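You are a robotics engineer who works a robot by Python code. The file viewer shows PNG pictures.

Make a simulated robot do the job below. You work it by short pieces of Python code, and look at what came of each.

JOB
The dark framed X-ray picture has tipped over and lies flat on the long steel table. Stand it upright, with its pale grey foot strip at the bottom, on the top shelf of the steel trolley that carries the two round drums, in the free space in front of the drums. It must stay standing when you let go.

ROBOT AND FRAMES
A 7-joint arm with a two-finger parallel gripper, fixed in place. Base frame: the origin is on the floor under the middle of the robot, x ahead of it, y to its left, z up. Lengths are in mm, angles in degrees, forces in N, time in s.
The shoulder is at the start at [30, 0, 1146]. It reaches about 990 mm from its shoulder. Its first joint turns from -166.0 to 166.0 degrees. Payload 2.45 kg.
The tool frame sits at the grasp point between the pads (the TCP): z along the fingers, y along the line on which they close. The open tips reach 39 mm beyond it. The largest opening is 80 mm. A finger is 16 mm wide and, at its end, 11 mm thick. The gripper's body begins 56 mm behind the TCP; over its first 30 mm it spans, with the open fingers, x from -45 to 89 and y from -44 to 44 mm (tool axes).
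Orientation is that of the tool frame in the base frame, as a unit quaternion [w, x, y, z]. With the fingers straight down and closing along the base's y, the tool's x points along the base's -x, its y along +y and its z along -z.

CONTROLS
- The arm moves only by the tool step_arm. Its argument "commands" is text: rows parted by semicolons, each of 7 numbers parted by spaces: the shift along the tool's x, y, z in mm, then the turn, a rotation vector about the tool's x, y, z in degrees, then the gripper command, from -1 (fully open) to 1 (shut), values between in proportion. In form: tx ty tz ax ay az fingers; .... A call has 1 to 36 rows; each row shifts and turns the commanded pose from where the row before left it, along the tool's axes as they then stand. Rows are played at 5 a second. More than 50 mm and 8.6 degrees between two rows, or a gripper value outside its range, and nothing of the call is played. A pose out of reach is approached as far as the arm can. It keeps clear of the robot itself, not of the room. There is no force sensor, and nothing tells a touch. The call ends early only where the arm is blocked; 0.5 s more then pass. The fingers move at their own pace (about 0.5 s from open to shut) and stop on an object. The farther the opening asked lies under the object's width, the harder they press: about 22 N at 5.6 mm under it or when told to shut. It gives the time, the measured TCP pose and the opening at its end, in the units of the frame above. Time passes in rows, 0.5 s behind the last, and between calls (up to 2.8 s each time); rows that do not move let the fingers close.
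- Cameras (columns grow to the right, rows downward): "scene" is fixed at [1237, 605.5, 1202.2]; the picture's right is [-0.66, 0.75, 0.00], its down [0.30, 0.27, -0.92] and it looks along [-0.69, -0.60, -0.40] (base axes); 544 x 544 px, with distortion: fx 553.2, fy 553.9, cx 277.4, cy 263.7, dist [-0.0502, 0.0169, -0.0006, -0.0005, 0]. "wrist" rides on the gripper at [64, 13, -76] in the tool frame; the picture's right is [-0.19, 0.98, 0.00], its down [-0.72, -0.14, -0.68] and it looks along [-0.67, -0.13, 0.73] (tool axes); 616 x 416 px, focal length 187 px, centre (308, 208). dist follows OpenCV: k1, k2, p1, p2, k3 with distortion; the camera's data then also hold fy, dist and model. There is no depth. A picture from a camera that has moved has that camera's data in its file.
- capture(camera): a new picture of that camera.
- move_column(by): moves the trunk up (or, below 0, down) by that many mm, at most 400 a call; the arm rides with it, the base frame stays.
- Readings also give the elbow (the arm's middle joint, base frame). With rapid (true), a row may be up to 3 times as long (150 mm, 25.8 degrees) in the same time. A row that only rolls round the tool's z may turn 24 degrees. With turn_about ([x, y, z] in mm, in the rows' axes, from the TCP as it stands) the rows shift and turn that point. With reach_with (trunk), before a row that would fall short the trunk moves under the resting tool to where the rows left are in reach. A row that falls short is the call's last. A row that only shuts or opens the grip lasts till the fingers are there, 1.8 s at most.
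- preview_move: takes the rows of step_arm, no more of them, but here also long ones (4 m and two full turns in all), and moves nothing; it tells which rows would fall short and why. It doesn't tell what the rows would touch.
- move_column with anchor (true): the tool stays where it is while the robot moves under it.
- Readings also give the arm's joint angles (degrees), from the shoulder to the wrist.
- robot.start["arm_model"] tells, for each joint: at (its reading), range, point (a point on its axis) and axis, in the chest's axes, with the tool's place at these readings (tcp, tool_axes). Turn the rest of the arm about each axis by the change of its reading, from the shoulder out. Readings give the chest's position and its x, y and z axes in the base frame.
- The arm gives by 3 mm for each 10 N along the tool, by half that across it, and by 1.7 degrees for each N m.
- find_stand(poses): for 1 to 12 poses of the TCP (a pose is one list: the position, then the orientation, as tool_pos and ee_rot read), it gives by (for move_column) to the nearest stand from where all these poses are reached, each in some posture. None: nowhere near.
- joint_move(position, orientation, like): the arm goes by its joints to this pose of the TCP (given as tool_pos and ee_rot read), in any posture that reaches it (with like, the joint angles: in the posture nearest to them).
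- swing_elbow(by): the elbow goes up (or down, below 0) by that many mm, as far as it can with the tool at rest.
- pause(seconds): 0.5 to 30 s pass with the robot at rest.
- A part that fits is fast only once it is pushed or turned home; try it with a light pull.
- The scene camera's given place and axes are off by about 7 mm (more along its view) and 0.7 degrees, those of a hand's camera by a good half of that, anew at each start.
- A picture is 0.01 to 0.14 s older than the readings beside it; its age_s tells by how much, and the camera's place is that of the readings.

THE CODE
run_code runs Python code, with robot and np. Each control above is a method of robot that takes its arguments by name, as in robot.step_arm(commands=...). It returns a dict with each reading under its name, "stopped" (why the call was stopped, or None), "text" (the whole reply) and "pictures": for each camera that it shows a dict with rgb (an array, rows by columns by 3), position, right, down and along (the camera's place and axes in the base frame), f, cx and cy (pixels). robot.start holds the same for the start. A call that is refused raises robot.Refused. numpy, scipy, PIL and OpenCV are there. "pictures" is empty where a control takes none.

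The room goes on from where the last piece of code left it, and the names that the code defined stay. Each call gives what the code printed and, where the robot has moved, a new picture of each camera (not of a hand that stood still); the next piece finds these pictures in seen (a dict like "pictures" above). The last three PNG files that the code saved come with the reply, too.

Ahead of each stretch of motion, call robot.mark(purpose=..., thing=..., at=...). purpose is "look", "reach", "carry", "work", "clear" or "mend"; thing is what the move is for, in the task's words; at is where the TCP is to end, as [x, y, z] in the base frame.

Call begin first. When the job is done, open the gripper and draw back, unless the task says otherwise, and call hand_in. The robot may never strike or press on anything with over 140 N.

Request:
begin()

```text
The code runs in /workdir/runs/start0.
t: 0.0
tool_pos: [531.5, -33.1, 1098.2]
ee_rot: [0.001, -0.001, 1.0, 0.0]
grip_width: 80.0
joint angles: [-3.3, 22.1, -8.6, 107.5, 4.2, 50.6, -7.3]
elbow: [217.6, 6.4, 1507.5]
trunk travel left (down, up): [-175.0, 365.0]
chest position: [0.4, -0.7, 1145.9]
chest axes: [[1.0, 0.0004, -0.0003], [-0.0004, 1.0, 0.0], [0.0003, 0.0, 1.0]]
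at 0 s; pictures: scene, wrist
```

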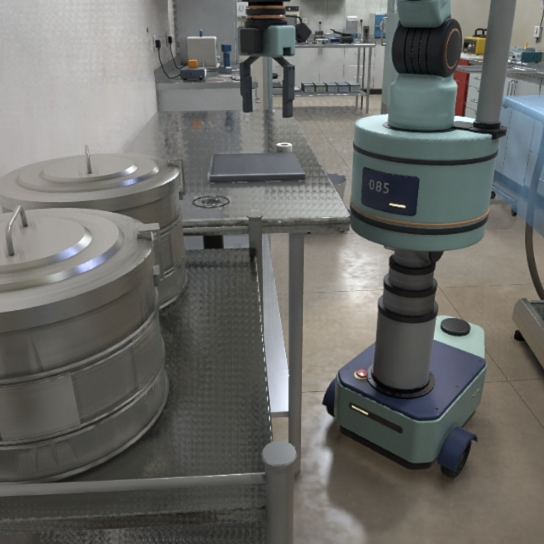

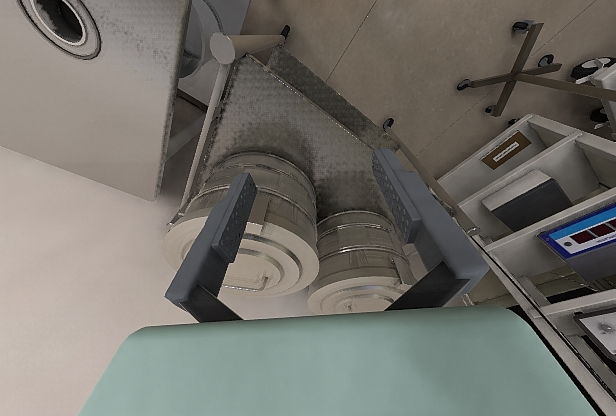

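```python
import pprint
from PIL import Image
s=robot.start
for k,v in s.items():
    if k!='pictures': print(k, v)
for k,v in s['pictures'].items():
    print(k,{a:b for a,b in v.items() if a!='rgb'})
def crop(img,box,sc,name):
    im=Image.fromarray(img).crop(box); im=im.resize((int(im.width*sc),int(im.height*sc)),Image.BICUBIC); im.save(name)
crop(s['pictures']['scene']['rgb'],(170,120,360,240),6,'a.png')
crop(s['pictures']['scene']['rgb'],(0,0,544,544),2,'b.png')
crop(s['pictures']['wrist']['rgb'],(0,0,616,416),2,'c.png')
```

```text
stopped None
text t: 0.0
tool_pos: [531.5, -33.1, 1098.2]
ee_rot: [0.001, -0.001, 1.0, 0.0]
grip_width: 80.0
joint angles: [-3.3, 22.1, -8.6, 107.5, 4.2, 50.6, -7.3]
elbow: [217.6, 6.4, 1507.5]
trunk travel left (down, up): [-175.0, 365.0]
chest position: [0.4, -0.7, 1145.9]
chest axes: [[1.0, 0.0004, -0.0003], [-0.0004, 1.0, 0.0], [0.0003, 0.0, 1.0]]
t 0.0
tool_pos [531.5, -33.1, 1098.2]
ee_rot [0.001, -0.001, 1.0, 0.0]
grip_width 80.0
joint angles [-3.3, 22.1, -8.6, 107.5, 4.2, 50.6, -7.3]
elbow [217.6, 6.4, 1507.5]
trunk travel left (down, up) [-175.0, 365.0]
chest position [0.4, -0.7, 1145.9]
chest axes [[1.0, 0.0004, -0.0003], [-0.0004, 1.0, 0.0], [0.0003, 0.0, 1.0]]
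arm_model {'at': [-3.32, 22.15, -8.59, 107.53, 4.18, 50.62, -7.32], 'range': [[-164.0, 164.0], [-84.0, 118.0], [-147.0, 147.0], [2.0, 147.0], [-164.0, 164.0], [-115.0, 115.0], [-172.0, 172.0]], 'point': [[29.7, 0.0, -172.8], [29.6, 0.0, 0.3], [75.4, 2.6, 113.0], [218.7, 5.0, 361.3], [335.7, -7.1, 315.8], [531.0, -32.1, 154.3], [531.0, -32.1, 84.3]], 'axis': [[0.0003, 0.0, -1.0], [-0.0579, 0.9983, 0.0], [0.376, 0.0218, 0.9263], [0.0809, 0.9951, -0.0562], [0.7669, -0.0982, -0.6342], [0.127, 0.9919, 0.0001], [0.0003, 0.0, -1.0]], 'slides': [False, False, False, False, False, False, False], 'tcp': [531.0, -32.1, -49.3], 'tool_axes': [[-1.0, -0.0003, -0.0003], [-0.0003, 1.0, 0.0], [0.0003, 0.0, -1.0]]}
scene {'position': array([1237. ,  605.5, 1202.2]), 'right': array([-0.6587,  0.7524,  0.    ]), 'down': array([ 0.303 ,  0.2652, -0.9153]), 'along': array([-0.6887, -0.6029, -0.4027]), 'f': 553.2, 'cx': 277.4, 'cy': 263.7, 'fy': 553.9, 'dist': array([-0.0502,  0.0169, -0.0006, -0.0005,  0.    ]), 'model': 'radial', 'age_s': 0.121}
wrist {'position': array([ 468.3,  -18.9, 1173.2]), 'right': array([1.912e-01, 9.816e-01, 1.000e-04]), 'down': array([ 0.7182, -0.1399,  0.6816]), 'along': array([ 0.6691, -0.1301, -0.7317]), 'f': 187.3, 'cx': 308.0, 'cy': 208.0, 'age_s': 0.101}
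at 0 s; pictures: a.png, b.png, c.png
```

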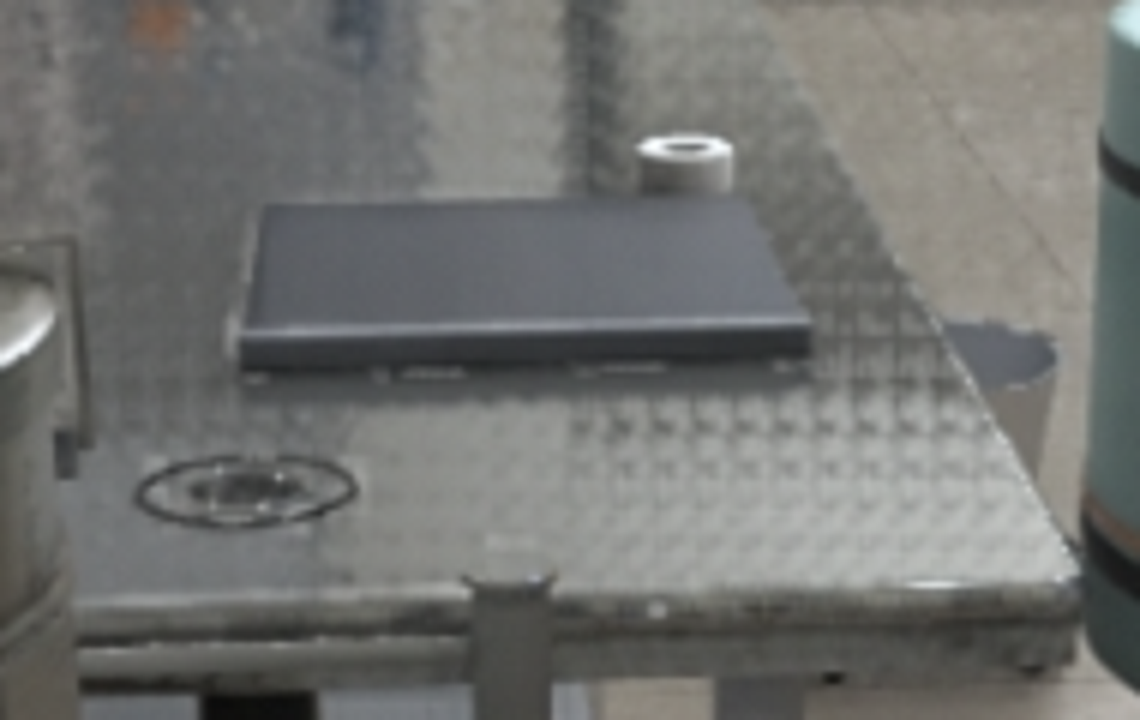

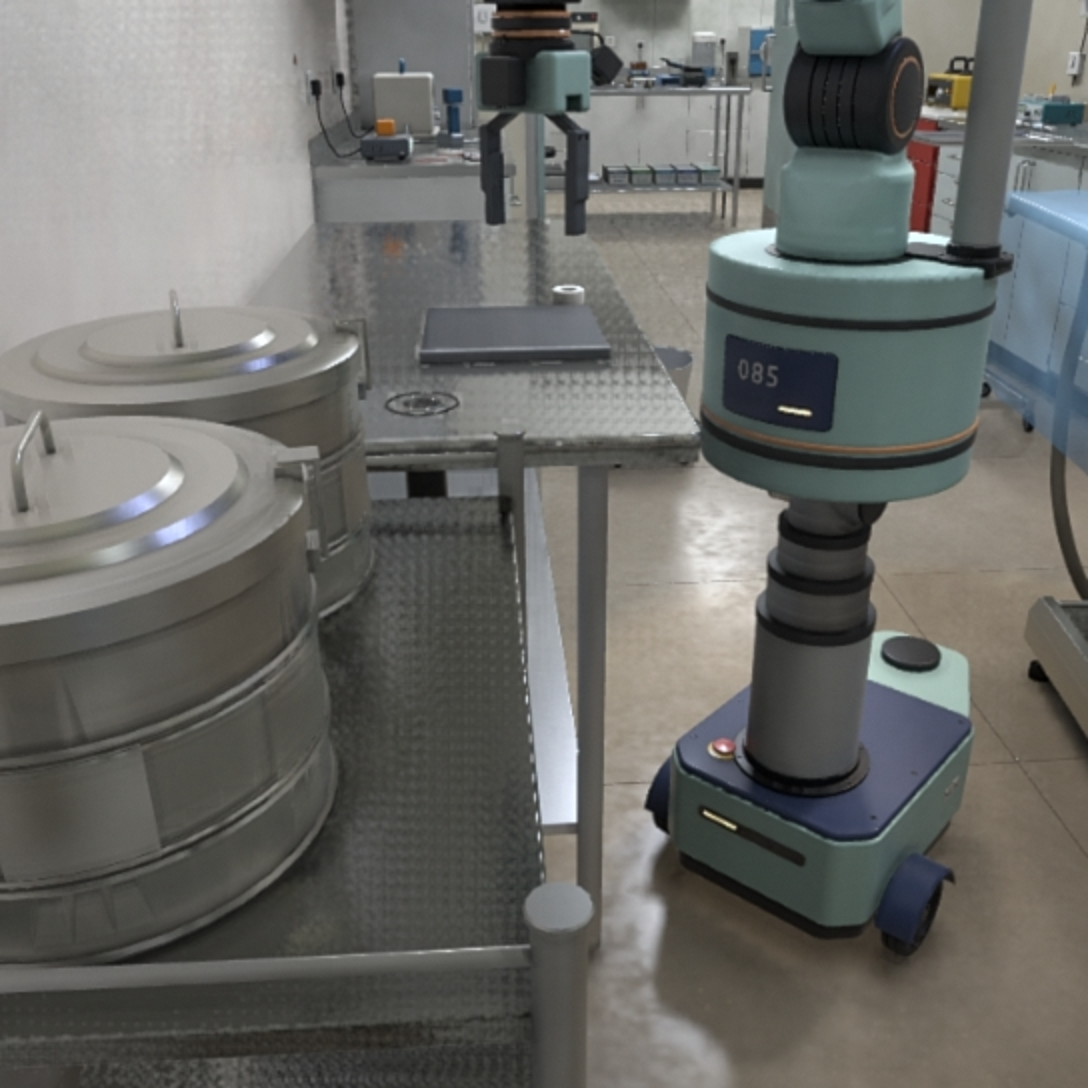

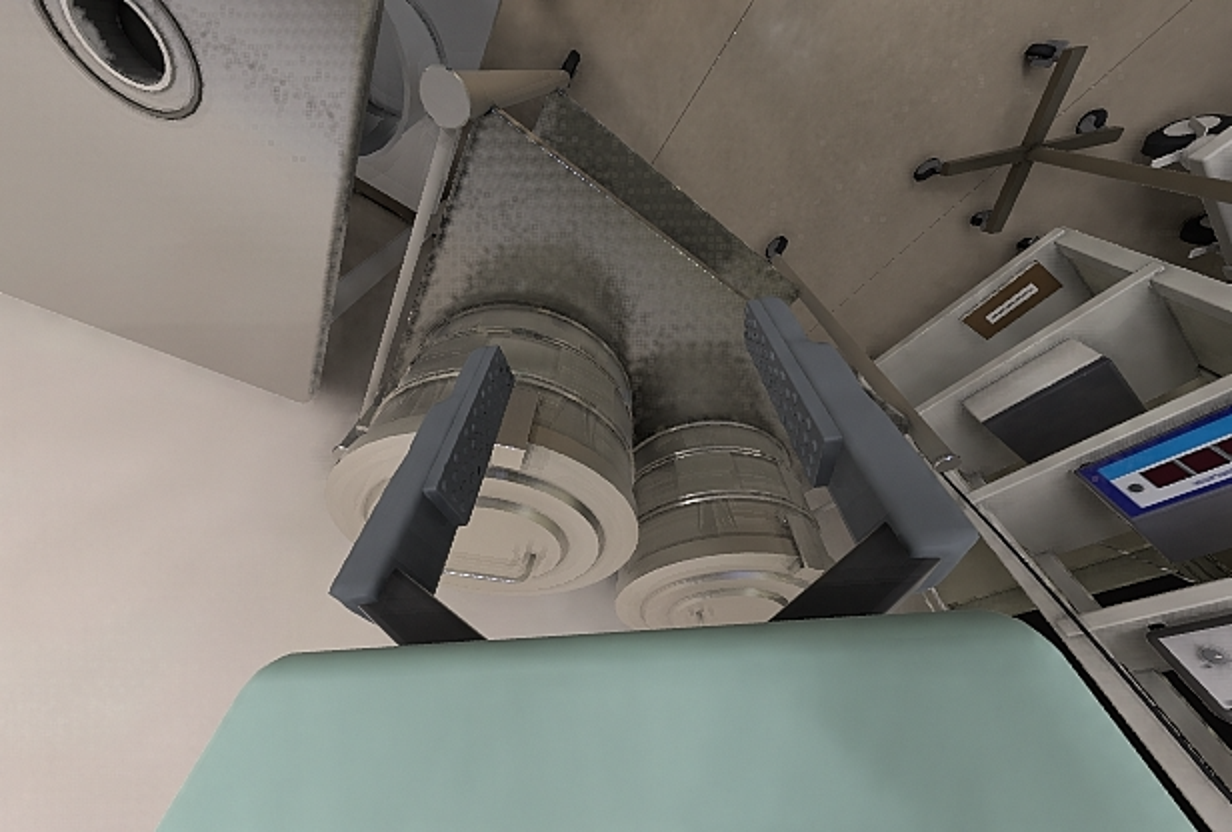

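```python
import cv2
from scipy.spatial.transform import Rotation as Rot
np.set_printoptions(precision=1,suppress=True)
def ray(cam,u,v):
    K=np.array([[cam['f'],0,cam['cx']],[0,cam.get('fy',cam['f']),cam['cy']],[0,0,1]])
    d=np.array(cam.get('dist',np.zeros(5)),float)
    p=cv2.undistortPoints(np.array([[[u,v]]],float),K,d)[0,0]
    r=p[0]*np.array(cam['right'])+p[1]*np.array(cam['down'])+np.array(cam['along'])
    return np.array(cam['position'],float), r/np.linalg.norm(r)
def proj(cam,P):
    P=np.atleast_2d(np.array(P,float))-cam['position']
    Q=np.stack([P@cam['right'],P@cam['down'],P@cam['along']],1)
    K=np.array([[cam['f'],0,cam['cx']],[0,cam.get('fy',cam['f']),cam['cy']],[0,0,1]])
    d=np.array(cam.get('dist',np.zeros(5)),float)
    return cv2.projectPoints(Q,np.zeros(3),np.zeros(3),K,d)[0][:,0]
def onz(cam,u,v,z):
    o,r=ray(cam,u,v); return o+r*(z-o[2])/r[2]
def tri(*obs):
    A=np.zeros((3,3));b=np.zeros(3);rs=[]
    for c,u,v in obs:
        o,r=ray(c,u,v);M=np.eye(3)-np.outer(r,r);A+=M;b+=M@o;rs.append((o,M))
    P=np.linalg.solve(A,b)
    return P,[round(float(np.linalg.norm(M@(P-o))),1) for o,M in rs]
S0=s['pictures']['scene'];W0=s['pictures']['wrist']
print('post1',tri((S0,255.5,218),(W0,222.5,48)))
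print('post2',tri((S0,279.5,453),(W0,473,231)))
print('drain',tri((S0,211,202),(W0,59,12)))
print('shelfcorner',tri((S0,255,256),(W0,247,54)))
crop(W0['rgb'],(0,0,308,208),4,'c.png')
crop(S0['rgb'],(160,180,360,340),6,'a.png')
crop(S0['rgb'],(130,400,330,544),6,'b.png')
```

```text
post1 (array([ 459.2, -136.8,  832.1]), [1.4, 1.4])
post2 (array([942.1, 349.1, 841.3]), [0.6, 0.6])
drain (array([ 382.8, -351.7,  802.6]), [2.0, 2.0])
shelfcorner (array([ 473. , -126.5,  754.8]), [1.0, 1.0])
at 0 s; pictures: c.png, a.png, b.png
```

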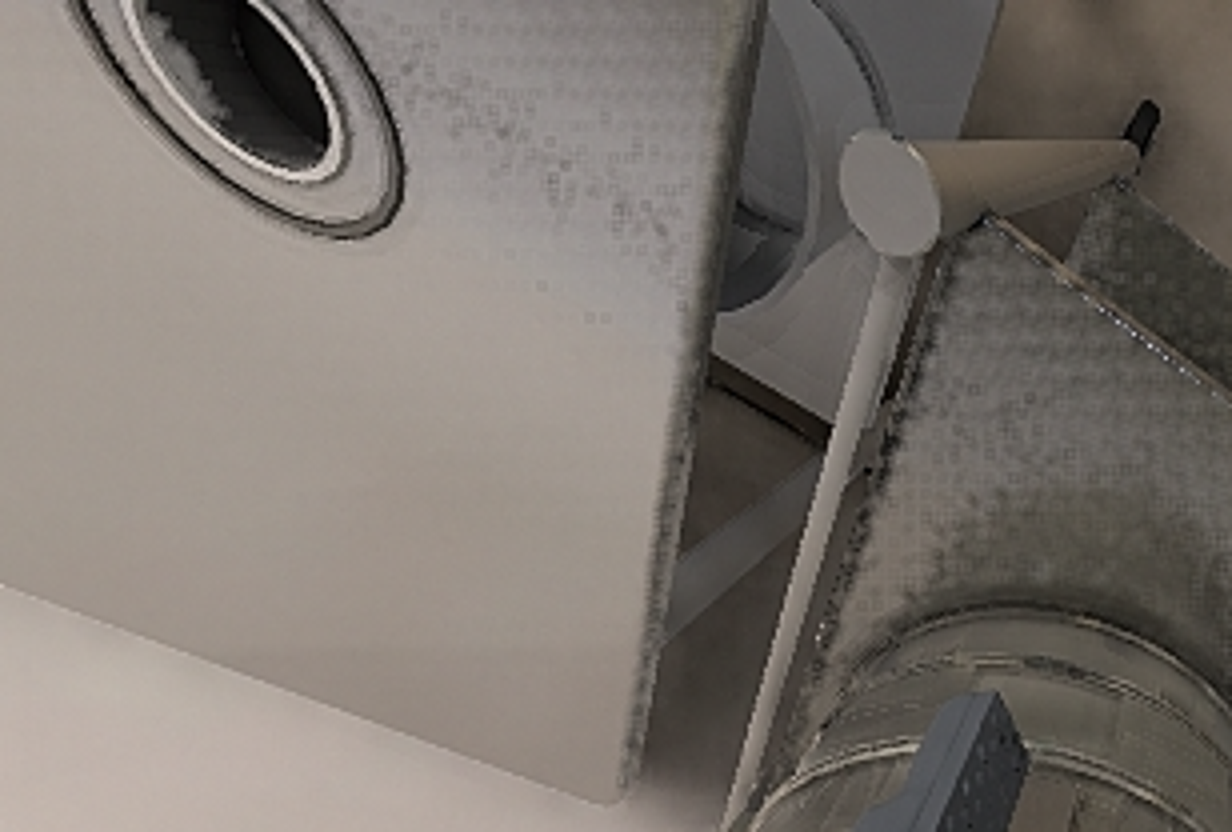

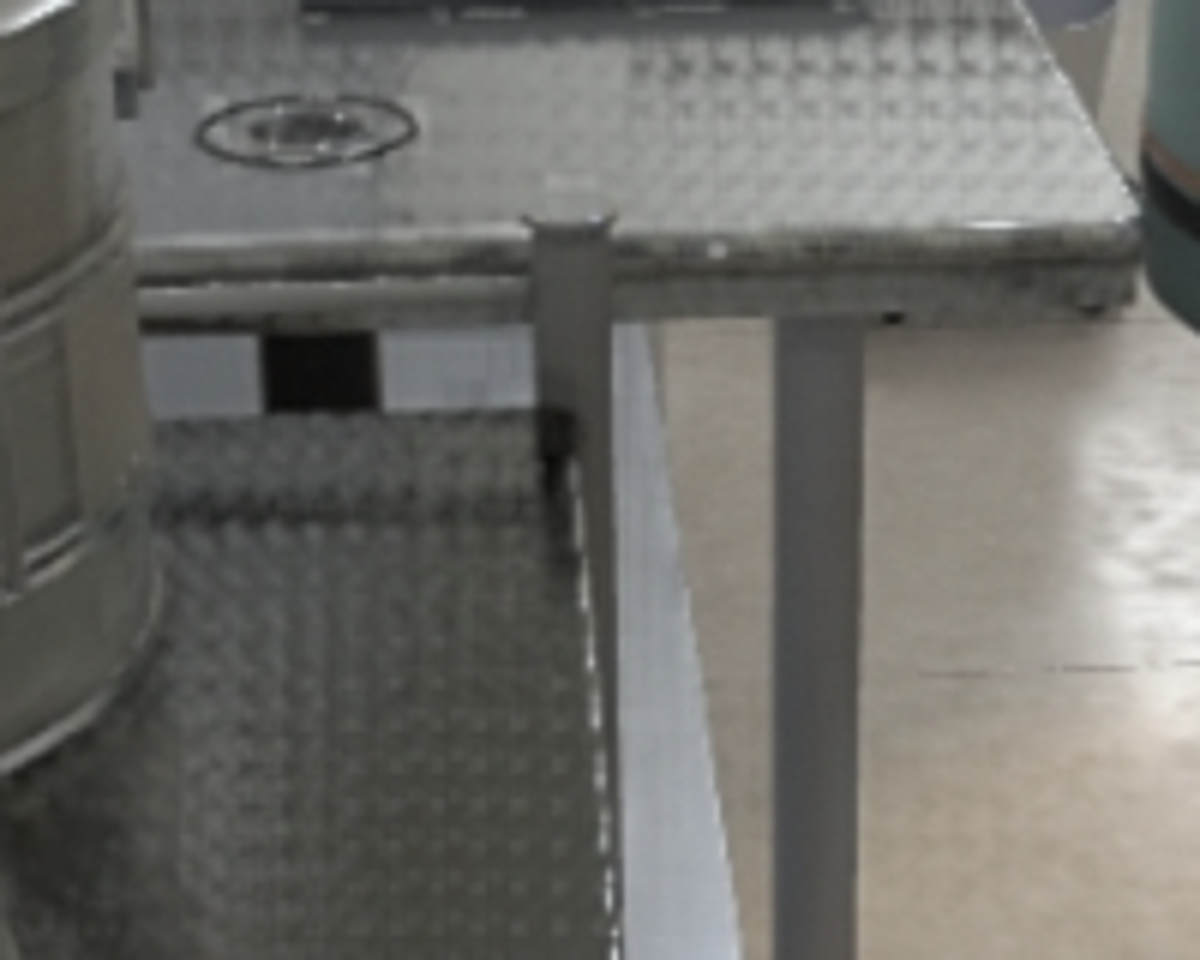

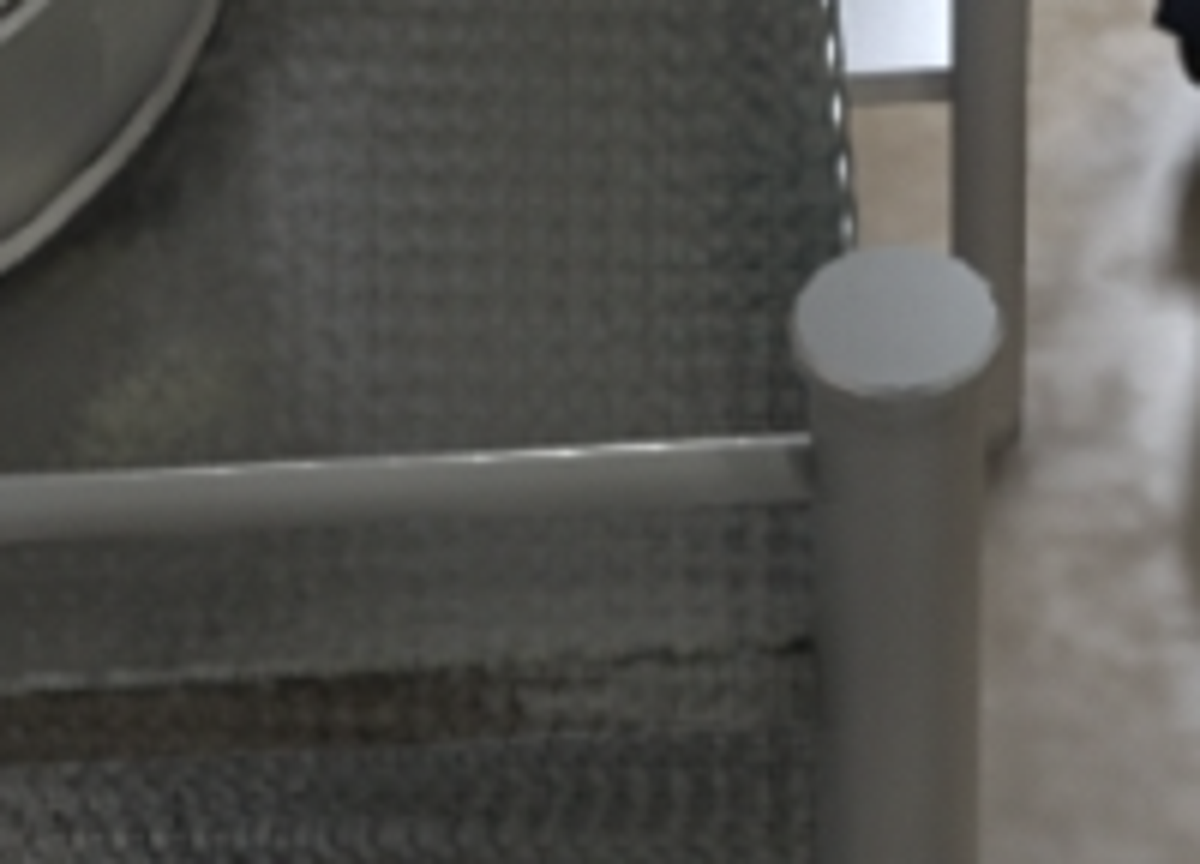

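```python
A=np.array([1,1,0])/2**.5;B=np.array([1,-1,0])/2**.5
def ab(P): return np.array([P@A,P@B,P[2]])
def c6(x,y): return 170+x/6-0.5,120+y/6-0.5
for zt in (800,):
  for n,(x,y),z in [('NLb',(242,372),zt),('NRb',(810,356),zt),('NLt',(242,335),zt+17),('NRt',(810,320),zt+17),('FLt',(262,205),zt+17),('FRt',(745,198),zt+17),('tape',(685,147),zt+26),('tab corner',(1080,585),zt),('tab edge',(765,0),zt),('tab near',(90,603),zt)]:
    P=onz(S0,*c6(x,y),z);print(n,P,ab(P))
for u,v in [(157,199),(0,145),(185,40),(170,120)]:
    P=onz(W0,u,v,800);print(P,ab(P))
for u,v in [(247,54),(300,95),(370,148)]:
    P=onz(W0,u,v,755);print('lip',P,ab(P))
for u,v in [(255.5,256),(262,340),(270,430),(190,249),(252,249)]:
    P=onz(S0,u,v,755);print('lipS',P,ab(P))
for z in (710,720,730):
  for u,v in [(186,282),(167,392),(150,428),(100,462),(190,266),(245,265)]:
    P=onz(S0,u,v,z);print('drum',P,ab(P))
crop(S0['rgb'],(195,135,315,195),10,'a.png')
```

```text
NLb [ 251.9 -502.   800. ] [-176.8  533.1  800. ]
NRb [  60.2 -324.7  800. ] [-187.   272.2  800. ]
NLt [ 250.9 -502.   817. ] [-177.6  532.3  817. ]
NRt [  60.5 -324.9  817. ] [-186.9  272.5  817. ]
FLt [  62.3 -692.9  817. ] [-445.9  534.1  817. ]
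FRt [-118.  -511.6  817. ] [-445.2  278.4  817. ]
tape [-164.3 -593.4  826. ] [-535.8  303.4  826. ]
tab corner [248.  -45.9 800. ] [142.9 207.8 800. ]
tab edge [-707.  -980.1  800. ] [-1192.9   193.1   800. ]
tab near [ 504.3 -307.9  800. ] [138.9 574.4 800. ]
[ 702.8 -465.4  800. ] [167.9 826.1 800. ]
[ 512.2 -677.9  800. ] [-117.2  841.6  800. ]
[ 440.3 -199.3  800. ] [170.4 452.3 800. ]
[ 536.  -298.3  800. ] [168.1 589.9 800. ]
lip [ 473.6 -127.2  755. ] [244.9 424.8 755. ]
lip [551.6 -51.  755. ] [354.  426.1 755. ]
lip [689.4  86.6 755. ] [548.7 426.3 755. ]
lipS [ 472.3 -124.3  755. ] [246.1 421.8 755. ]
lipS [705.6 109.  755. ] [576.  421.9 755. ]
lipS [849.4 254.4 755. ] [780.5 420.7 755. ]
lipS [ 536.7 -256.   755. ] [198.5 560.5 755. ]
lipS [ 449.3 -156.1  755. ] [207.3 428.1 755. ]
drum [ 589.4 -211.3  710. ] [267.3 566.2 710. ]
drum [848.4  52.4 710. ] [636.9 562.9 710. ]
drum [912.7  97.3 710. ] [714.2 576.6 710. ]
drum [992.  102.2 710. ] [773.7 629.2 710. ]
drum [ 530.8 -267.2  710. ] [186.4 564.3 710. ]
drum [ 447.5 -180.3  710. ] [188.9 443.9 710. ]
drum [ 602.5 -194.7  720. ] [288.4 563.8 720. ]
drum [856.3  63.6 720. ] [650.5 560.5 720. ]
drum [919.3 107.7 720. ] [726.2 573.9 720. ]
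drum [997.  112.4 720. ] [784.5 625.5 720. ]
drum [ 545.2 -249.5  720. ] [209.1 561.9 720. ]
drum [ 463.5 -164.3  720. ] [211.6 444.  720. ]
drum [ 615.7 -178.1  730. ] [309.4 561.3 730. ]
drum [864.2  74.8 730. ] [664.  558.2 730. ]
drum [925.9 118.  730. ] [738.2 571.3 730. ]
drum [1001.9  122.6  730. ] [795.2 621.8 730. ]
drum [ 559.5 -231.7  730. ] [231.8 559.5 730. ]
drum [ 479.6 -148.4  730. ] [234.2 444.  730. ]
at 0 s; pictures: a.png
```

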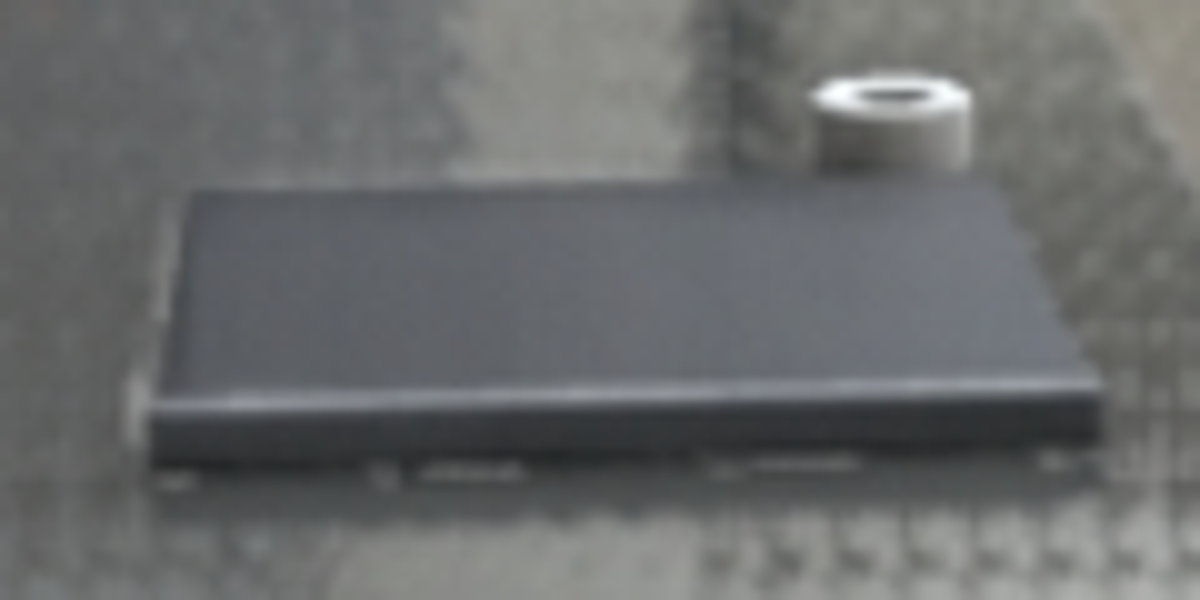

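```python
from scipy.spatial.transform import Slerp
from scipy.interpolate import CubicSpline, PchipInterpolator
Z=np.array([0,0,1.])
def P_(a,b,z): return a*A+b*B+z*Z
def Rxz(x,z):
    x=np.array(x,float);z=np.array(z,float);z/=np.linalg.norm(z);x=x-z*(x@z);x/=np.linalg.norm(x)
    return Rot.from_matrix(np.stack([x,np.cross(z,x),z],1))
def q2R(q): return Rot.from_quat([q[1],q[2],q[3],q[0]])
def R2q(R): q=R.as_quat(); return [float(q[3]),float(q[0]),float(q[1]),float(q[2])]
def rows_from(p0,R0,poses):
    out=[];p,R=np.array(p0,float),R0
    for p1,R1,g in poses:
        t=R.inv().apply(p1-p);r=np.degrees((R.inv()*R1).as_rotvec())
        out.append(list(t)+list(r)+[g]);p,R=p1,R1
    return out
def txt(rows): return '; '.join(' '.join('%.3f'%v for v in r) for r in rows)
p0=np.array(s['tool_pos']);R0=q2R(s['ee_rot'])
Rpush=Rxz(-B,-Z);Rgr=Rxz(-A,B);Rpl=Rxz(-A,-Z)
seq=[(P_(-200,480,1040),Rpush,-1),(P_(-315,570,845),Rpush,-1),(P_(-315,400,845),Rpush,-1),(P_(-315,400,920),Rpush,-1),(P_(-315,100,900),Rgr,-1),(P_(-315,80,810),Rgr,-1),(P_(-315,160,810),Rgr,-1),(P_(-315,400,1080),Rpl,1),(P_(450,490,1110),Rpl,1),(P_(450,490,950),Rpl,1)]
r=robot.preview_move(commands=txt(rows_from(p0,R0,seq)));print(r['text'])
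print(robot.find_stand(poses=[list(map(float,p))+R2q(R) for p,R,g in seq])['text'])
crop(S0['rgb'],(220,0,320,130),8,'a.png')
```

```text
would fall short: row 5 (row 5: joint 4 at its end (1 is at the shoulder); short by 151.0 mm and 60.0 degrees; another posture of the arm reaches the last pose; with reach_with the robot looks for a place from which the rows are in reach)
by: 0.0
at 0 s; pictures: scene, wrist, a.png
```

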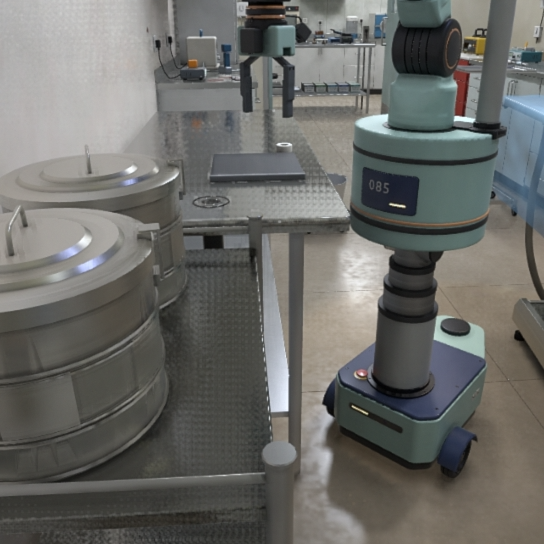

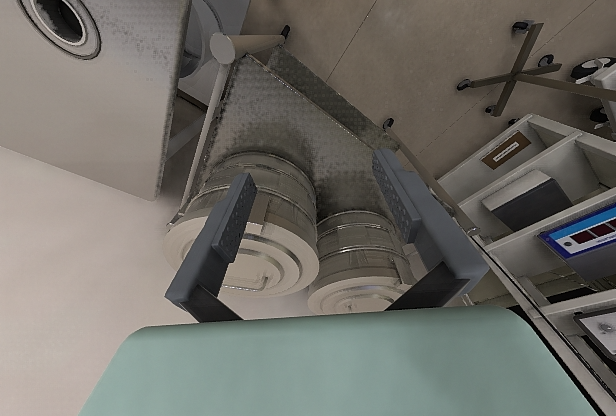

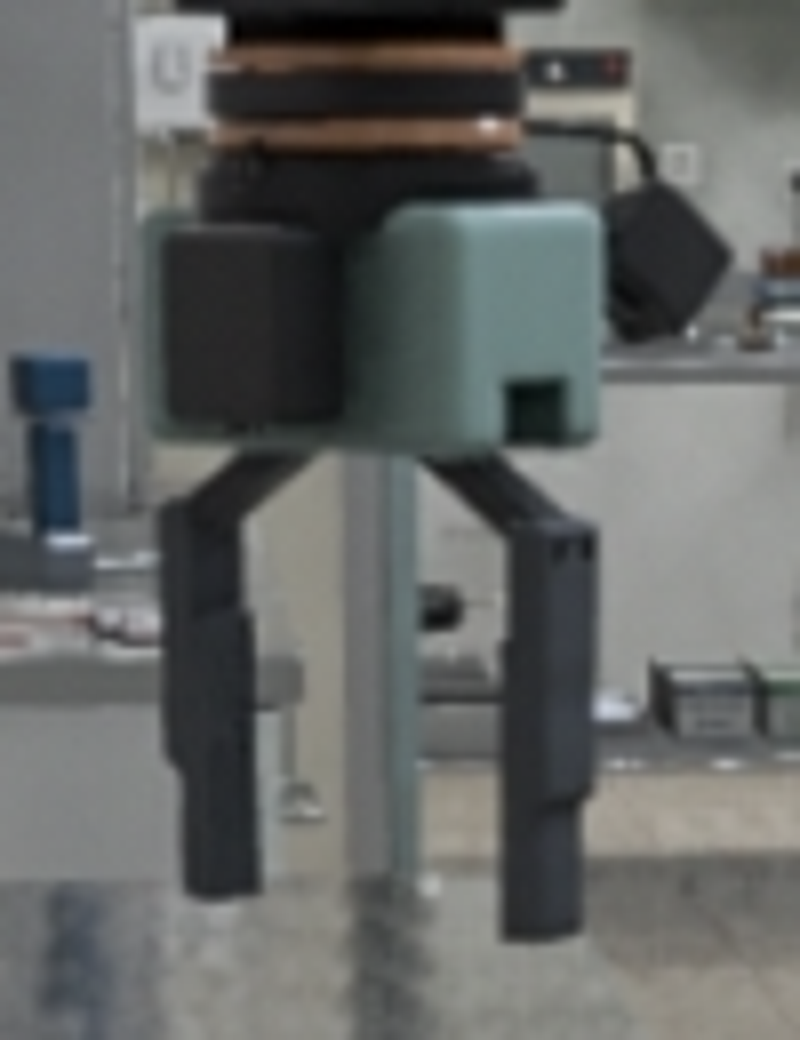

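```python
am=s['arm_model'];AT=np.array(am['at']);PT=np.array(am['point']);AX=np.array(am['axis']);AX/=np.linalg.norm(AX,axis=1)[:,None];RG=np.array(am['range'])
TA=Rot.from_matrix(np.array(am['tool_axes']).T);TCP=np.array(am['tcp'])
def fk(q,h=1146.):
    R=np.eye(3);t=np.zeros(3);pts=[];axs=[]
    for i in range(7):
        pts.append(R@PT[i]+t);axs.append(R@AX[i])
        Ri=Rot.from_rotvec(AX[i]*np.radians(q[i]-AT[i])).as_matrix()
        t=R@(PT[i]-Ri@PT[i])+t;R=R@Ri
    o=np.array([0,0,h])
    return R@TCP+t+o,Rot.from_matrix(R)*TA,np.array(pts)+o,np.array(axs)
def ik(p,R,q0,h=1146.,it=100):
    q=np.array(q0,float)
    for k in range(it):
        p1,R1,pts,axs=fk(q,h)
        e=np.r_[(p-p1)/300,(R*R1.inv()).as_rotvec()]
        if np.linalg.norm(e)<1e-4:break
        J=np.vstack([np.cross(axs,p1-pts).T/300,axs.T])
        dq=J.T@np.linalg.solve(J@J.T+1e-3*np.eye(6),e)
        dq*=min(1,0.3/np.abs(dq).max())
        q=np.clip(q+np.degrees(dq),RG[:,0],RG[:,1])
    return q,np.linalg.norm(e)
print(fk(AT)[0],fk(np.zeros(7))[2])
rng=np.random.default_rng(0)
for name,(p,R) in {'push end':(P_(-315,400,845),Rpush),'grasp -a':(P_(-315,160,810),Rgr),'grasp +a':(P_(-315,160,810),Rxz(A,B)),'pre -a':(P_(-315,85,810),Rgr)}.items():
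    print(name);sol=[]
    for k in range(60):
        q,e=ik(p,R,rng.uniform(RG[:,0],RG[:,1]))
        if e<1e-3 and q[0]>0 and q[1]>0: sol.append(q)
    for q in sorted(sol,key=lambda q:q[0]): print('  ',q,ab(fk(q)[2][3]))
```

```text
[ 531.   -32.1 1096.7] [[  29.7    0.   973.2]
 [  29.6    0.  1146.3]
 [  29.6   -0.1 1268. ]
 [  69.1   -0.1 1551.9]
 [  29.5   -0.1 1671.7]
 [  29.4   -0.1 1926.4]
 [  29.4   -0.1 1996.4]]
push end
   [ 33.3 106.6 -89.  109.4 -74.  -94.6  82.8] [  60.9  409.4 1029.6]
   [  34.1  118.   -98.3  109.4  -65.4 -106.    87.1] [ 50.8 382.7 961. ]
   [  34.1  118.   -98.3  109.4  -65.4 -106.    87.1] [ 50.8 382.7 961. ]
   [ 34.1 118.  -98.3 109.4 114.6 106.  -92.9] [ 50.7 382.7 961. ]
   [ 35.3  91.  -76.8 109.4 -84.6 -77.9  79.6] [  51.5  427.  1130.6]
   [ 40.5  76.3 -64.  109.4 -95.3 -61.3  79.6] [  16.8  420.7 1225.5]
   [  44.7   69.3  -56.4  109.4 -101.7  -52.7   81.2] [ -10.1  408.2 1269.3]
   [  47.1   66.2  -52.4  109.4 -105.1  -48.7   82.4] [ -24.5  400.3 1288.2]
   [ 56.6  57.7 -38.6 109.4  61.5  36.8 -90.6] [ -75.4  367.8 1337.2]
   [ 56.7  57.6 -38.5 109.4  61.4  36.7 -90.5] [ -75.8  367.6 1337.5]
   [  57.3   57.2  -37.6  109.4 -119.5  -36.1   90. ] [ -78.7  365.5 1339.7]
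   [  80.2   49.4   -7.9  109.4 -164.   -22.3  124.8] [-175.7  290.1 1380.7]
   [ 92.9  49.4   7.9 109.4 164.  -22.3 152.1] [-222.6  248.5 1380.7]
   [ 92.9  49.4   7.9 109.4 164.  -22.3 152.1] [-222.6  248.5 1380.7]
   [ 92.9  49.4   7.9 109.4 164.  -22.3 152.1] [-222.6  248.5 1380.7]
   [ 99.2  50.4  15.8 109.4 149.4 -24.4 164.4] [-245.7  226.8 1375.6]
   [102.6  51.3  20.2 109.4 -37.8  26.1  -9.8] [-258.5  214.4 1371.2]
   [103.7  51.6  21.6 109.4 140.  -26.7 172. ] [-262.7  210.2 1369.5]
   [124.2  64.2  49.7 109.4 -72.5  46.1  13.5] [-343.1  120.9 1299.7]
   [124.4  64.4  50.  109.4 -72.8  46.4  13.6] [-344.   119.8 1298.3]
   [ 138.8   95.9   80.8  109.4   81.3  -83.3 -163.4] [-383.5   33.1 1098.1]
   [ 139.   118.    98.3  109.4 -114.6  106.1    9.8] [-341.6   34.9  960.9]
   [ 139.   118.    98.3  109.4   65.4 -106.1 -170.2] [-341.6   34.9  960.9]
   [ 139.   118.    98.3  109.4   65.4 -106.1 -170.2] [-341.6   34.9  960.9]
   [ 139.   118.    98.3  109.4   65.4 -106.1 -170.2] [-341.6   34.9  960.9]
   [ 139.7  111.7   93.1  109.4 -109.7   99.8   12.4] [-358.5   29.5  998. ]
   [ 139.8  107.7   89.9  109.4   73.2  -95.7 -166.2] [-367.3   28.1 1022.8]
grasp -a
   [120.   84.7 -22.3 116.3  95.  115.   73.1] [-376.3  111.6 1147.5]
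   [120.   84.7 -22.3 116.3  95.  115.   73.1] [-376.3  111.6 1147.5]
   [120.   84.7 -22.3 116.3  95.  115.   73.1] [-376.3  111.6 1147.5]
   [ 120.    84.7  -22.3  116.3  -85.1 -115.  -106.9] [-376.3  111.6 1147.5]
   [ 120.    84.7  -22.3  116.3  -85.1 -115.  -106.9] [-376.3  111.6 1147.5]
   [124.3  83.1 -18.7 116.3  92.2 110.2  72.8] [-381.4   84.3 1157.8]
   [ 164.    82.    15.7  116.3 -112.4  -68.5 -100. ] [-340.1 -167.  1164.8]
   [ 164.    82.    15.7  116.3 -112.4  -68.5 -100. ] [-340.1 -167.  1164.8]
grasp +a
   [ 120.    84.7  -22.3  116.3   95.   115.  -106.9] [-376.3  111.6 1147.5]
   [ 120.    84.7  -22.3  116.3   95.   115.  -106.9] [-376.3  111.6 1147.5]
   [ 120.    84.7  -22.3  116.3   95.   115.  -106.9] [-376.3  111.6 1147.5]
   [ 120.    84.7  -22.3  116.3   95.   115.  -106.9] [-376.3  111.6 1147.5]
   [ 120.    84.7  -22.3  116.3  -85.1 -115.    73.1] [-376.3  111.6 1147.5]
   [ 120.    84.7  -22.3  116.3  -85.1 -115.    73.1] [-376.3  111.6 1147.5]
   [ 120.4   84.5  -22.   116.3  -85.3 -114.6   73.1] [-376.8  109.4 1148.4]
   [ 124.8   82.9  -18.3  116.3   91.9  109.6 -107.2] [-381.9   81.  1158.9]
   [ 128.8   81.7  -14.8  116.3   89.4  105.1 -107.3] [-384.6   54.5 1166.8]
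   [ 152.1   79.8    5.4  116.3 -104.2  -80.6   75.9] [-368.3  -95.  1179.2]
   [ 164.    82.    15.7  116.3 -112.4  -68.5   80.1] [-340.1 -167.  1164.8]
   [164.   82.   15.7 116.3  67.6  68.5 -99.9] [-340.1 -167.  1164.8]
   [164.   82.   15.7 116.3  67.6  68.5 -99.9] [-340.1 -167.  1164.8]
   [164.   82.   15.7 116.3  67.6  68.5 -99.9] [-340.1 -167.  1164.8]
pre -a
   [131.8  84.4 -23.4 113.3  83.6 112.4  71.6] [-386.5   28.1 1149.3]
   [ 133.5   83.7  -21.8  113.3  -97.5 -110.4 -108.1] [-386.5   16.6 1154.1]
   [ 164.    79.4    5.9  113.3 -116.4  -79.1  -98.7] [-336.  -172.3 1182.1]
at 0 s; pictures: none, as the robot has not moved
```

```python
def interp(p0,R0,wps,n):
    out=[];p,R=p0,R0
    for (p1,R1,g),k in zip(wps,n):
        sl=Slerp([0,1],Rot.concatenate([R,R1]))
        for t in np.linspace(0,1,k+1)[1:]: out.append((p+(p1-p)*t,sl(t),g))
        p,R=p1,R1
    return out
def sim(poses,q,pr=True):
    for i,(p,R,g) in enumerate(poses):
        q,e=ik(p,R,q)
        if pr: print(i+1,ab(p),q,round(e,3),ab(fk(q)[2][3]))
    return q
ps=interp(p0,R0,seq,[4,2,1,1,8,1,1,6,5,1])
sim(ps,AT)
print(robot.preview_move(commands=txt(rows_from(p0,R0,ps)))['text'])
```

```text
1 [ 214.3  419.4 1083.7] [  6.8  16.6 -14.2 119.    5.7  44.9 -13.3] 0.0 [ 107.5  146.7 1524.2]
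2 [  76.2  439.6 1069.1] [ 19.5  16.1 -20.4 123.3   8.4  41.8 -23. ] 0.0 [  72.3  160.7 1525.7]
3 [ -61.9  459.8 1054.5] [ 34.   21.1 -25.5 119.8  13.5  41.7 -34.4] 0.0 [  38.5  200.3 1511.8]
4 [-200.  480. 1040.] [ 48.5  30.3 -28.3 108.9  19.5  45.6 -42.3] 0.0 [ -12.1  254.1 1478.9]
5 [-257.5  525.   942.5] [ 56.8  46.4 -24.   97.1  26.   42.1 -48.8] 0.0 [ -60.2  329.3 1400.1]
6 [-315.  570.  845.] [ 63.3  62.9 -21.4  79.4  28.4  43.1 -50. ] 0.0 [-111.7  375.  1298.3]
7 [-315.  400.  845.] [ 73.7  50.4 -16.1 109.4  31.1  24.5 -67.9] 0.0 [-150.4  311.2 1375.4]
8 [-315.  400.  920.] [ 69.6  42.1 -21.5 111.1  27.7  31.9 -64.9] 0.0 [-116.6  286.8 1422.9]
9 [-315.   362.5  917.5] [ 83.4  35.8  -7.6 124.   32.1   9.7 -84. ] 0.0 [-150.5  228.3 1452.4]
10 [-315.  325.  915.] [115.8  36.5  22.8 134.8  24.7 -13.8 -97.8] 0.0 [-229.5  124.1 1450.8]
11 [-315.   287.5  912.5] [ 136.8   43.1   35.3  142.7    2.5  -30.  -100.2] 0.0 [-280.3   34.1 1420.4]
12 [-315.  250.  910.] [ 151.8   50.9   36.8  146.6  -21.3  -39.2 -105.1] 0.0 [-306.1  -53.2 1377.7]
13 [-315.   212.5  907.5] [ 164.    57.7   33.7  145.9  -49.5  -42.1 -106. ] 0.0 [-305.  -134.7 1335. ]
14 [-315.  175.  905.] [164.   59.2  21.4 141.  -79.2 -53.6 -97. ] 0.0 [-307.3 -144.6 1322.2]
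15 [-315.   137.5  902.5] [164.   62.5  13.2 133.4 -99.5 -66.1 -94.9] 0.0 [-313.7 -154.3 1299.2]
16 [-315.  100.  900.] [ 164.    66.5    8.4  124.4 -114.3  -78.6  -96.5] 0.0 [-320.8 -162.  1271.9]
17 [-315.   80.  810.] [ 164.    79.3    5.2  113.1 -116.7  -79.8  -98.6] 0.0 [-335.7 -172.7 1182.7]
18 [-315.  160.  810.] [ 159.2   80.9   11.6  116.3 -108.9  -73.4 -101.9] 0.0 [-353.2 -138.4 1172.4]
19 [-315.  200.  855.] [ 153.9   67.    14.9  128.3  -96.   -59.1 -103.1] 0.0 [-349.8  -95.  1269.5]
20 [-315.  240.  900.] [146.5  52.2  19.3 135.7 -82.9 -45.3 -99.2] 0.0 [-318.2  -34.5 1365.3]
21 [-315.  280.  945.] [138.2  38.1  24.4 137.2 -79.3 -28.9 -84. ] 0.0 [-258.2   21.8 1443.2]
22 [-315.  320.  990.] [ 125.2   27.1   23.5  132.1 -114.9  -16.9  -32.5] 0.0 [-190.3   73.5 1490.8]
23 [-315.  360. 1035.] [  90.3   21.7   -5.   121.7 -152.4  -29.6   17. ] 0.0 [-114.2  149.8 1508.5]
24 [-315.  400. 1080.] [  63.8   26.2  -28.6  107.7 -164.   -50.1   34.7] 0.0 [ -65.   213.9 1494.9]
25 [-162.  418. 1086.] [  36.6   18.8  -38.4  119.9 -164.   -46.4   50.3] 0.0 [  19.7  182.5 1520.5]
26 [  -9.  436. 1092.] [   9.8   16.5  -44.7  123.1 -164.   -46.2   70.5] 0.0 [  79.8  152.9 1527.4]
27 [ 144.  454. 1098.] [  -5.3   19.7  -40.6  116.9 -163.1  -49.1   90.2] 0.0 [ 131.5  146.2 1518.1]
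28 [ 297.  472. 1104.] [ -13.9   28.6  -36.   102.  -160.1  -55.9  104.8] 0.0 [ 199.3  155.7 1487.1]
29 [ 450.  490. 1110.] [ -17.2   41.9  -32.7   77.7 -156.9  -67.   117.2] 0.0 [ 272.3  177.7 1426.2]
30 [450. 490. 950.] [ -14.9   53.   -27.8   83.3 -151.3  -50.9  113.1] 0.0 [ 309.8  210.1 1362.8]
would fall short: row 13 (row 13: joint 4 at its end (1 is at the shoulder); short by 38.0 mm and 14.0 degrees; another posture of the arm reaches the last pose; with reach_with the robot looks for a place from which the rows are in reach)
at 0 s; pictures: scene, wrist
```

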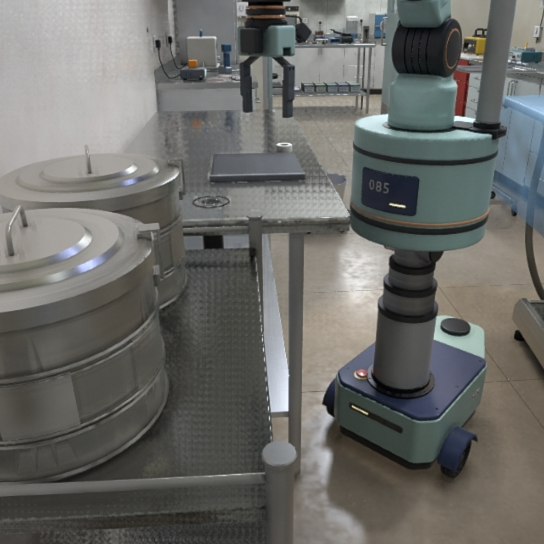

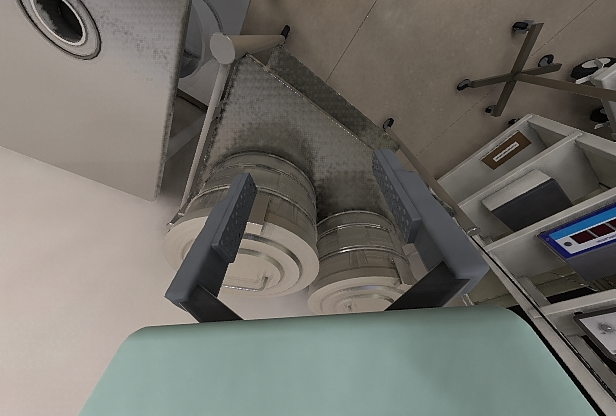

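```python
def pitchR(th):  # th=0 flat grip, 90 upright
    t=np.radians(th);return Rxz(-A,B*np.cos(t)-Z*np.sin(t))
def ik2(p,R,q0,h):
    q,e=ik(p,R,q0,h)
    for k in range(10):
        p1,R1,pts,axs=fk(q,h);J=np.vstack([np.cross(axs,p1-pts).T/300,axs.T])
        n=np.linalg.svd(J)[2][-1];q=q+n*np.clip(-n[2]*q[2]*0.5,-2,2);q,e=ik(p,R,q,h)
    return q,e
for dh in (120,200):
    ps=interp(p0,R0,seq[:3],[3,1,1])
    pe=P_(-315,400,845)
    w=[(P_(-350,170,900-dh),Slerp([0,1],Rot.concatenate([Rpush,Rgr]))(0.45),-1),(P_(-315,85,810-dh),Rgr,-1),(P_(-315,160,810-dh),Rgr,-1)]
    ps+=interp(pe,Rpush,w,[5,5,1])
    for th in range(10,91,10):
        t=np.radians(th);ps.append((P_(-315,400-240*np.cos(t),810+240*np.sin(t)-dh),pitchR(th),1))
    ps+=interp(ps[-1][0],Rpl,[(P_(0,490,1120-dh),Rpl,1),(P_(480,490,1120-dh),Rpl,1),(P_(480,490,950-dh),Rpl,1)],[2,3,1])
    q=AT
    for i,(p,R,g) in enumerate(ps):
        q,e=ik2(p,R,q,1146);print(i+1,ab(p),q,round(e,3))
    print(dh,robot.preview_move(commands=txt(rows_from(p0,R0,ps)))['text'])
```

```text
1 [ 168.3  426.2 1078.8] [ 22.4  15.3  -3.  121.3   1.2  43.3 -11.2] 0.0
2 [ -15.9  453.1 1059.4] [ 48.7  17.5  -1.3 121.8   0.6  40.6 -20.5] 0.0
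3 [-200.  480. 1040.] [ 70.   27.6  -0.9 108.9   0.6  43.6 -26.2] 0.0
4 [-315.  570.  845.] [ 76.3  60.7  -0.2  79.4   0.3  39.9 -31.6] 0.0
5 [-315.  400.  845.] [ 86.8  49.    0.3 109.4  -0.6  21.6 -41. ] 0.0
6 [-322.  354.  832.] [ 92.2  47.7   1.3 119.7  -4.3   3.8 -48.4] 0.0
7 [-329.  308.  819.] [ 99.2  48.7   1.8 127.9 -12.2 -13.9 -53.4] 0.0
8 [-336.  262.  806.] [106.4  52.    0.2 133.5 -21.5 -31.3 -59.4] 0.0
9 [-343.  216.  793.] [116.6  57.1  -0.7 135.8 -31.6 -45.8 -68.8] 0.0
10 [-350.  170.  780.] [129.   62.7  -1.  134.6 -44.9 -55.3 -78.2] 0.0
11 [-343.  153.  762.] [137.4  70.2  -0.9 130.8 -57.6 -64.1 -87.5] 0.0
12 [-336.  136.  744.] [144.7  77.3  -1.  124.4 -72.  -69.7 -93.7] 0.0
13 [-329.  119.  726.] [150.5  83.7  -1.  116.  -86.5 -74.3 -97.2] 0.0
14 [-322.  102.  708.] [154.5  89.9  -0.8 106.2 -99.9 -79.6 -99.1] 0.0
15 [-315.   85.  690.] [ 157.    95.9   -0.5   95.5 -111.6  -86.2 -100.8] 0.0
16 [-315.  160.  690.] [ 148.3   96.4    2.    98.3 -102.6  -84.8 -103.9] 0.0
17 [-315.   163.6  731.7] [ 145.1   85.6    0.3  110.6  -96.8  -77.3 -106.3] 0.0
18 [-315.   174.5  772.1] [ 141.4   75.    -0.   120.8  -90.5  -69.  -106.9] 0.0
19 [-315.   192.2  810. ] [ 135.9   64.5    0.   128.7  -83.3  -60.6 -105.2] 0.0
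20 [-315.   216.1  844.3] [ 128.4   54.2    0.1  133.9  -76.8  -51.3 -100.4] 0.0
21 [-315.   245.7  873.9] [119.5  45.    0.1 135.8 -73.4 -40.1 -91.4] 0.0
22 [-315.   280.   897.8] [110.1  38.3   0.2 134.1 -78.  -27.4 -75.1] 0.0
23 [-315.   317.9  915.5] [ 101.2   35.     0.3  129.1 -104.8  -16.8  -38.9] 0.0
24 [-315.   358.3  926.4] [  85.2   35.6   -9.3  121.3 -141.6  -20.8    6.7] 0.0
25 [-315.  400.  930.] [  75.7   39.6  -13.7  111.2 -163.1  -31.2   34.1] 0.0
26 [-157.5  445.   965. ] [  54.9   31.6  -15.5  119.8 -164.   -30.5   52.9] 0.0
27 [  -0.  490. 1000.] [  31.3   28.9  -19.7  117.5 -164.   -36.1   73.3] 0.0
28 [ 160.  490. 1000.] [  12.9   30.8  -19.3  113.9 -164.   -37.9   92.6] 0.0
29 [ 320.  490. 1000.] [  -1.2   37.6  -18.4  100.7 -164.   -44.3  109.8] 0.0
30 [ 480.  490. 1000.] [  -9.9   49.3  -17.5   77.3 -164.   -55.8  124.1] 0.0
31 [480. 490. 830.] [  -6.4   64.4  -11.8   75.4 -164.   -41.9  124.2] 0.0
120 every row is in reach
1 [ 168.3  426.2 1078.8] [ 22.4  15.3  -3.  121.3   1.2  43.3 -11.2] 0.0
2 [ -15.9  453.1 1059.4] [ 48.7  17.5  -1.3 121.8   0.6  40.6 -20.5] 0.0
3 [-200.  480. 1040.] [ 70.   27.6  -0.9 108.9   0.6  43.6 -26.2] 0.0
4 [-315.  570.  845.] [ 76.3  60.7  -0.2  79.4   0.3  39.9 -31.6] 0.0
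5 [-315.  400.  845.] [ 86.8  49.    0.3 109.4  -0.6  21.6 -41. ] 0.0
6 [-322.  354.  816.] [ 92.1  50.    1.1 118.9  -4.6   2.3 -48.1] 0.0
7 [-329.  308.  787.] [ 98.4  53.6   1.  125.9 -11.9 -16.9 -53.6] 0.0
8 [-336.  262.  758.] [105.8  59.8  -0.4 129.7 -19.9 -35.2 -61.1] 0.0
9 [-343.  216.  729.] [116.1  67.5  -1.1 129.7 -29.7 -49.8 -71.1] 0.0
10 [-350.  170.  700.] [128.3  75.3  -1.5 125.8 -43.1 -58.6 -80.6] 0.0
11 [-343.  153.  682.] [136.6  82.1  -1.4 120.8 -56.5 -65.8 -88.7] 0.0
12 [-336.  136.  664.] [143.9  88.6  -1.5 113.3 -71.3 -70.6 -93.7] 0.0
13 [-329.  119.  646.] [149.7  94.8  -1.5 103.9 -86.1 -75.  -96. ] 0.0
14 [-322.  102.  628.] [154.  101.1  -1.3  92.8 -99.6 -80.6 -96.9] 0.0
15 [-315.   85.  610.] [ 156.7  107.5   -0.8   80.2 -111.3  -87.9  -97.5] 0.0
16 [-315.  160.  610.] [ 148.2  107.7    1.9   83.2 -103.2  -85.6 -100.3] 0.0
17 [-315.   163.6  651.7] [ 145.3   96.8    0.5   98.   -97.4  -77.2 -104.8] 0.0
18 [-315.   174.5  692.1] [ 141.7   86.4    0.2  110.2  -90.3  -68.8 -107.7] 0.0
19 [-315.   192.2  730. ] [ 136.2   76.5    0.3  119.8  -81.7  -60.8 -108.9] 0.0
20 [-315.   216.1  764.3] [ 128.7   67.     0.3  126.7  -72.6  -52.6 -107.4] 0.0
21 [-315.   245.7  793.9] [ 119.7   58.3    0.3  130.3  -65.2  -42.8 -102.4] 0.0
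22 [-315.   280.   817.8] [110.3  51.2   0.4 130.2 -62.5 -30.4 -92.9] 0.0
23 [-315.   317.9  835.5] [102.4  47.    1.7 126.5 -73.1 -16.  -72.4] 0.0
24 [-315.   358.3  846.4] [  88.2   46.2   -5.6  119.4 -123.4  -13.6  -12.1] 0.0
25 [-315.  400.  850.] [  72.2   50.1  -18.   109.6 -146.6  -25.5   20.3] 0.0
26 [-157.5  445.   885. ] [  57.5   41.6  -12.4  119.2 -157.1  -21.4   46.8] 0.0
27 [ -0. 490. 920.] [  38.2   37.6  -11.4  118.  -164.   -25.8   73.3] 0.0
28 [160. 490. 920.] [  18.9   39.2  -11.8  114.4 -164.   -28.    92.7] 0.0
29 [320. 490. 920.] [   2.7   45.   -13.1  101.2 -164.   -35.6  109.8] 0.0
30 [480. 490. 920.] [  -8.1   55.7  -14.5   77.9 -164.   -48.5  124. ] 0.0
31 [480. 490. 750.] [  -5.2   73.3  -10.2   70.2 -164.   -37.9  124.5] 0.0
200 every row is in reach
at 0 s; pictures: scene, wrist
```

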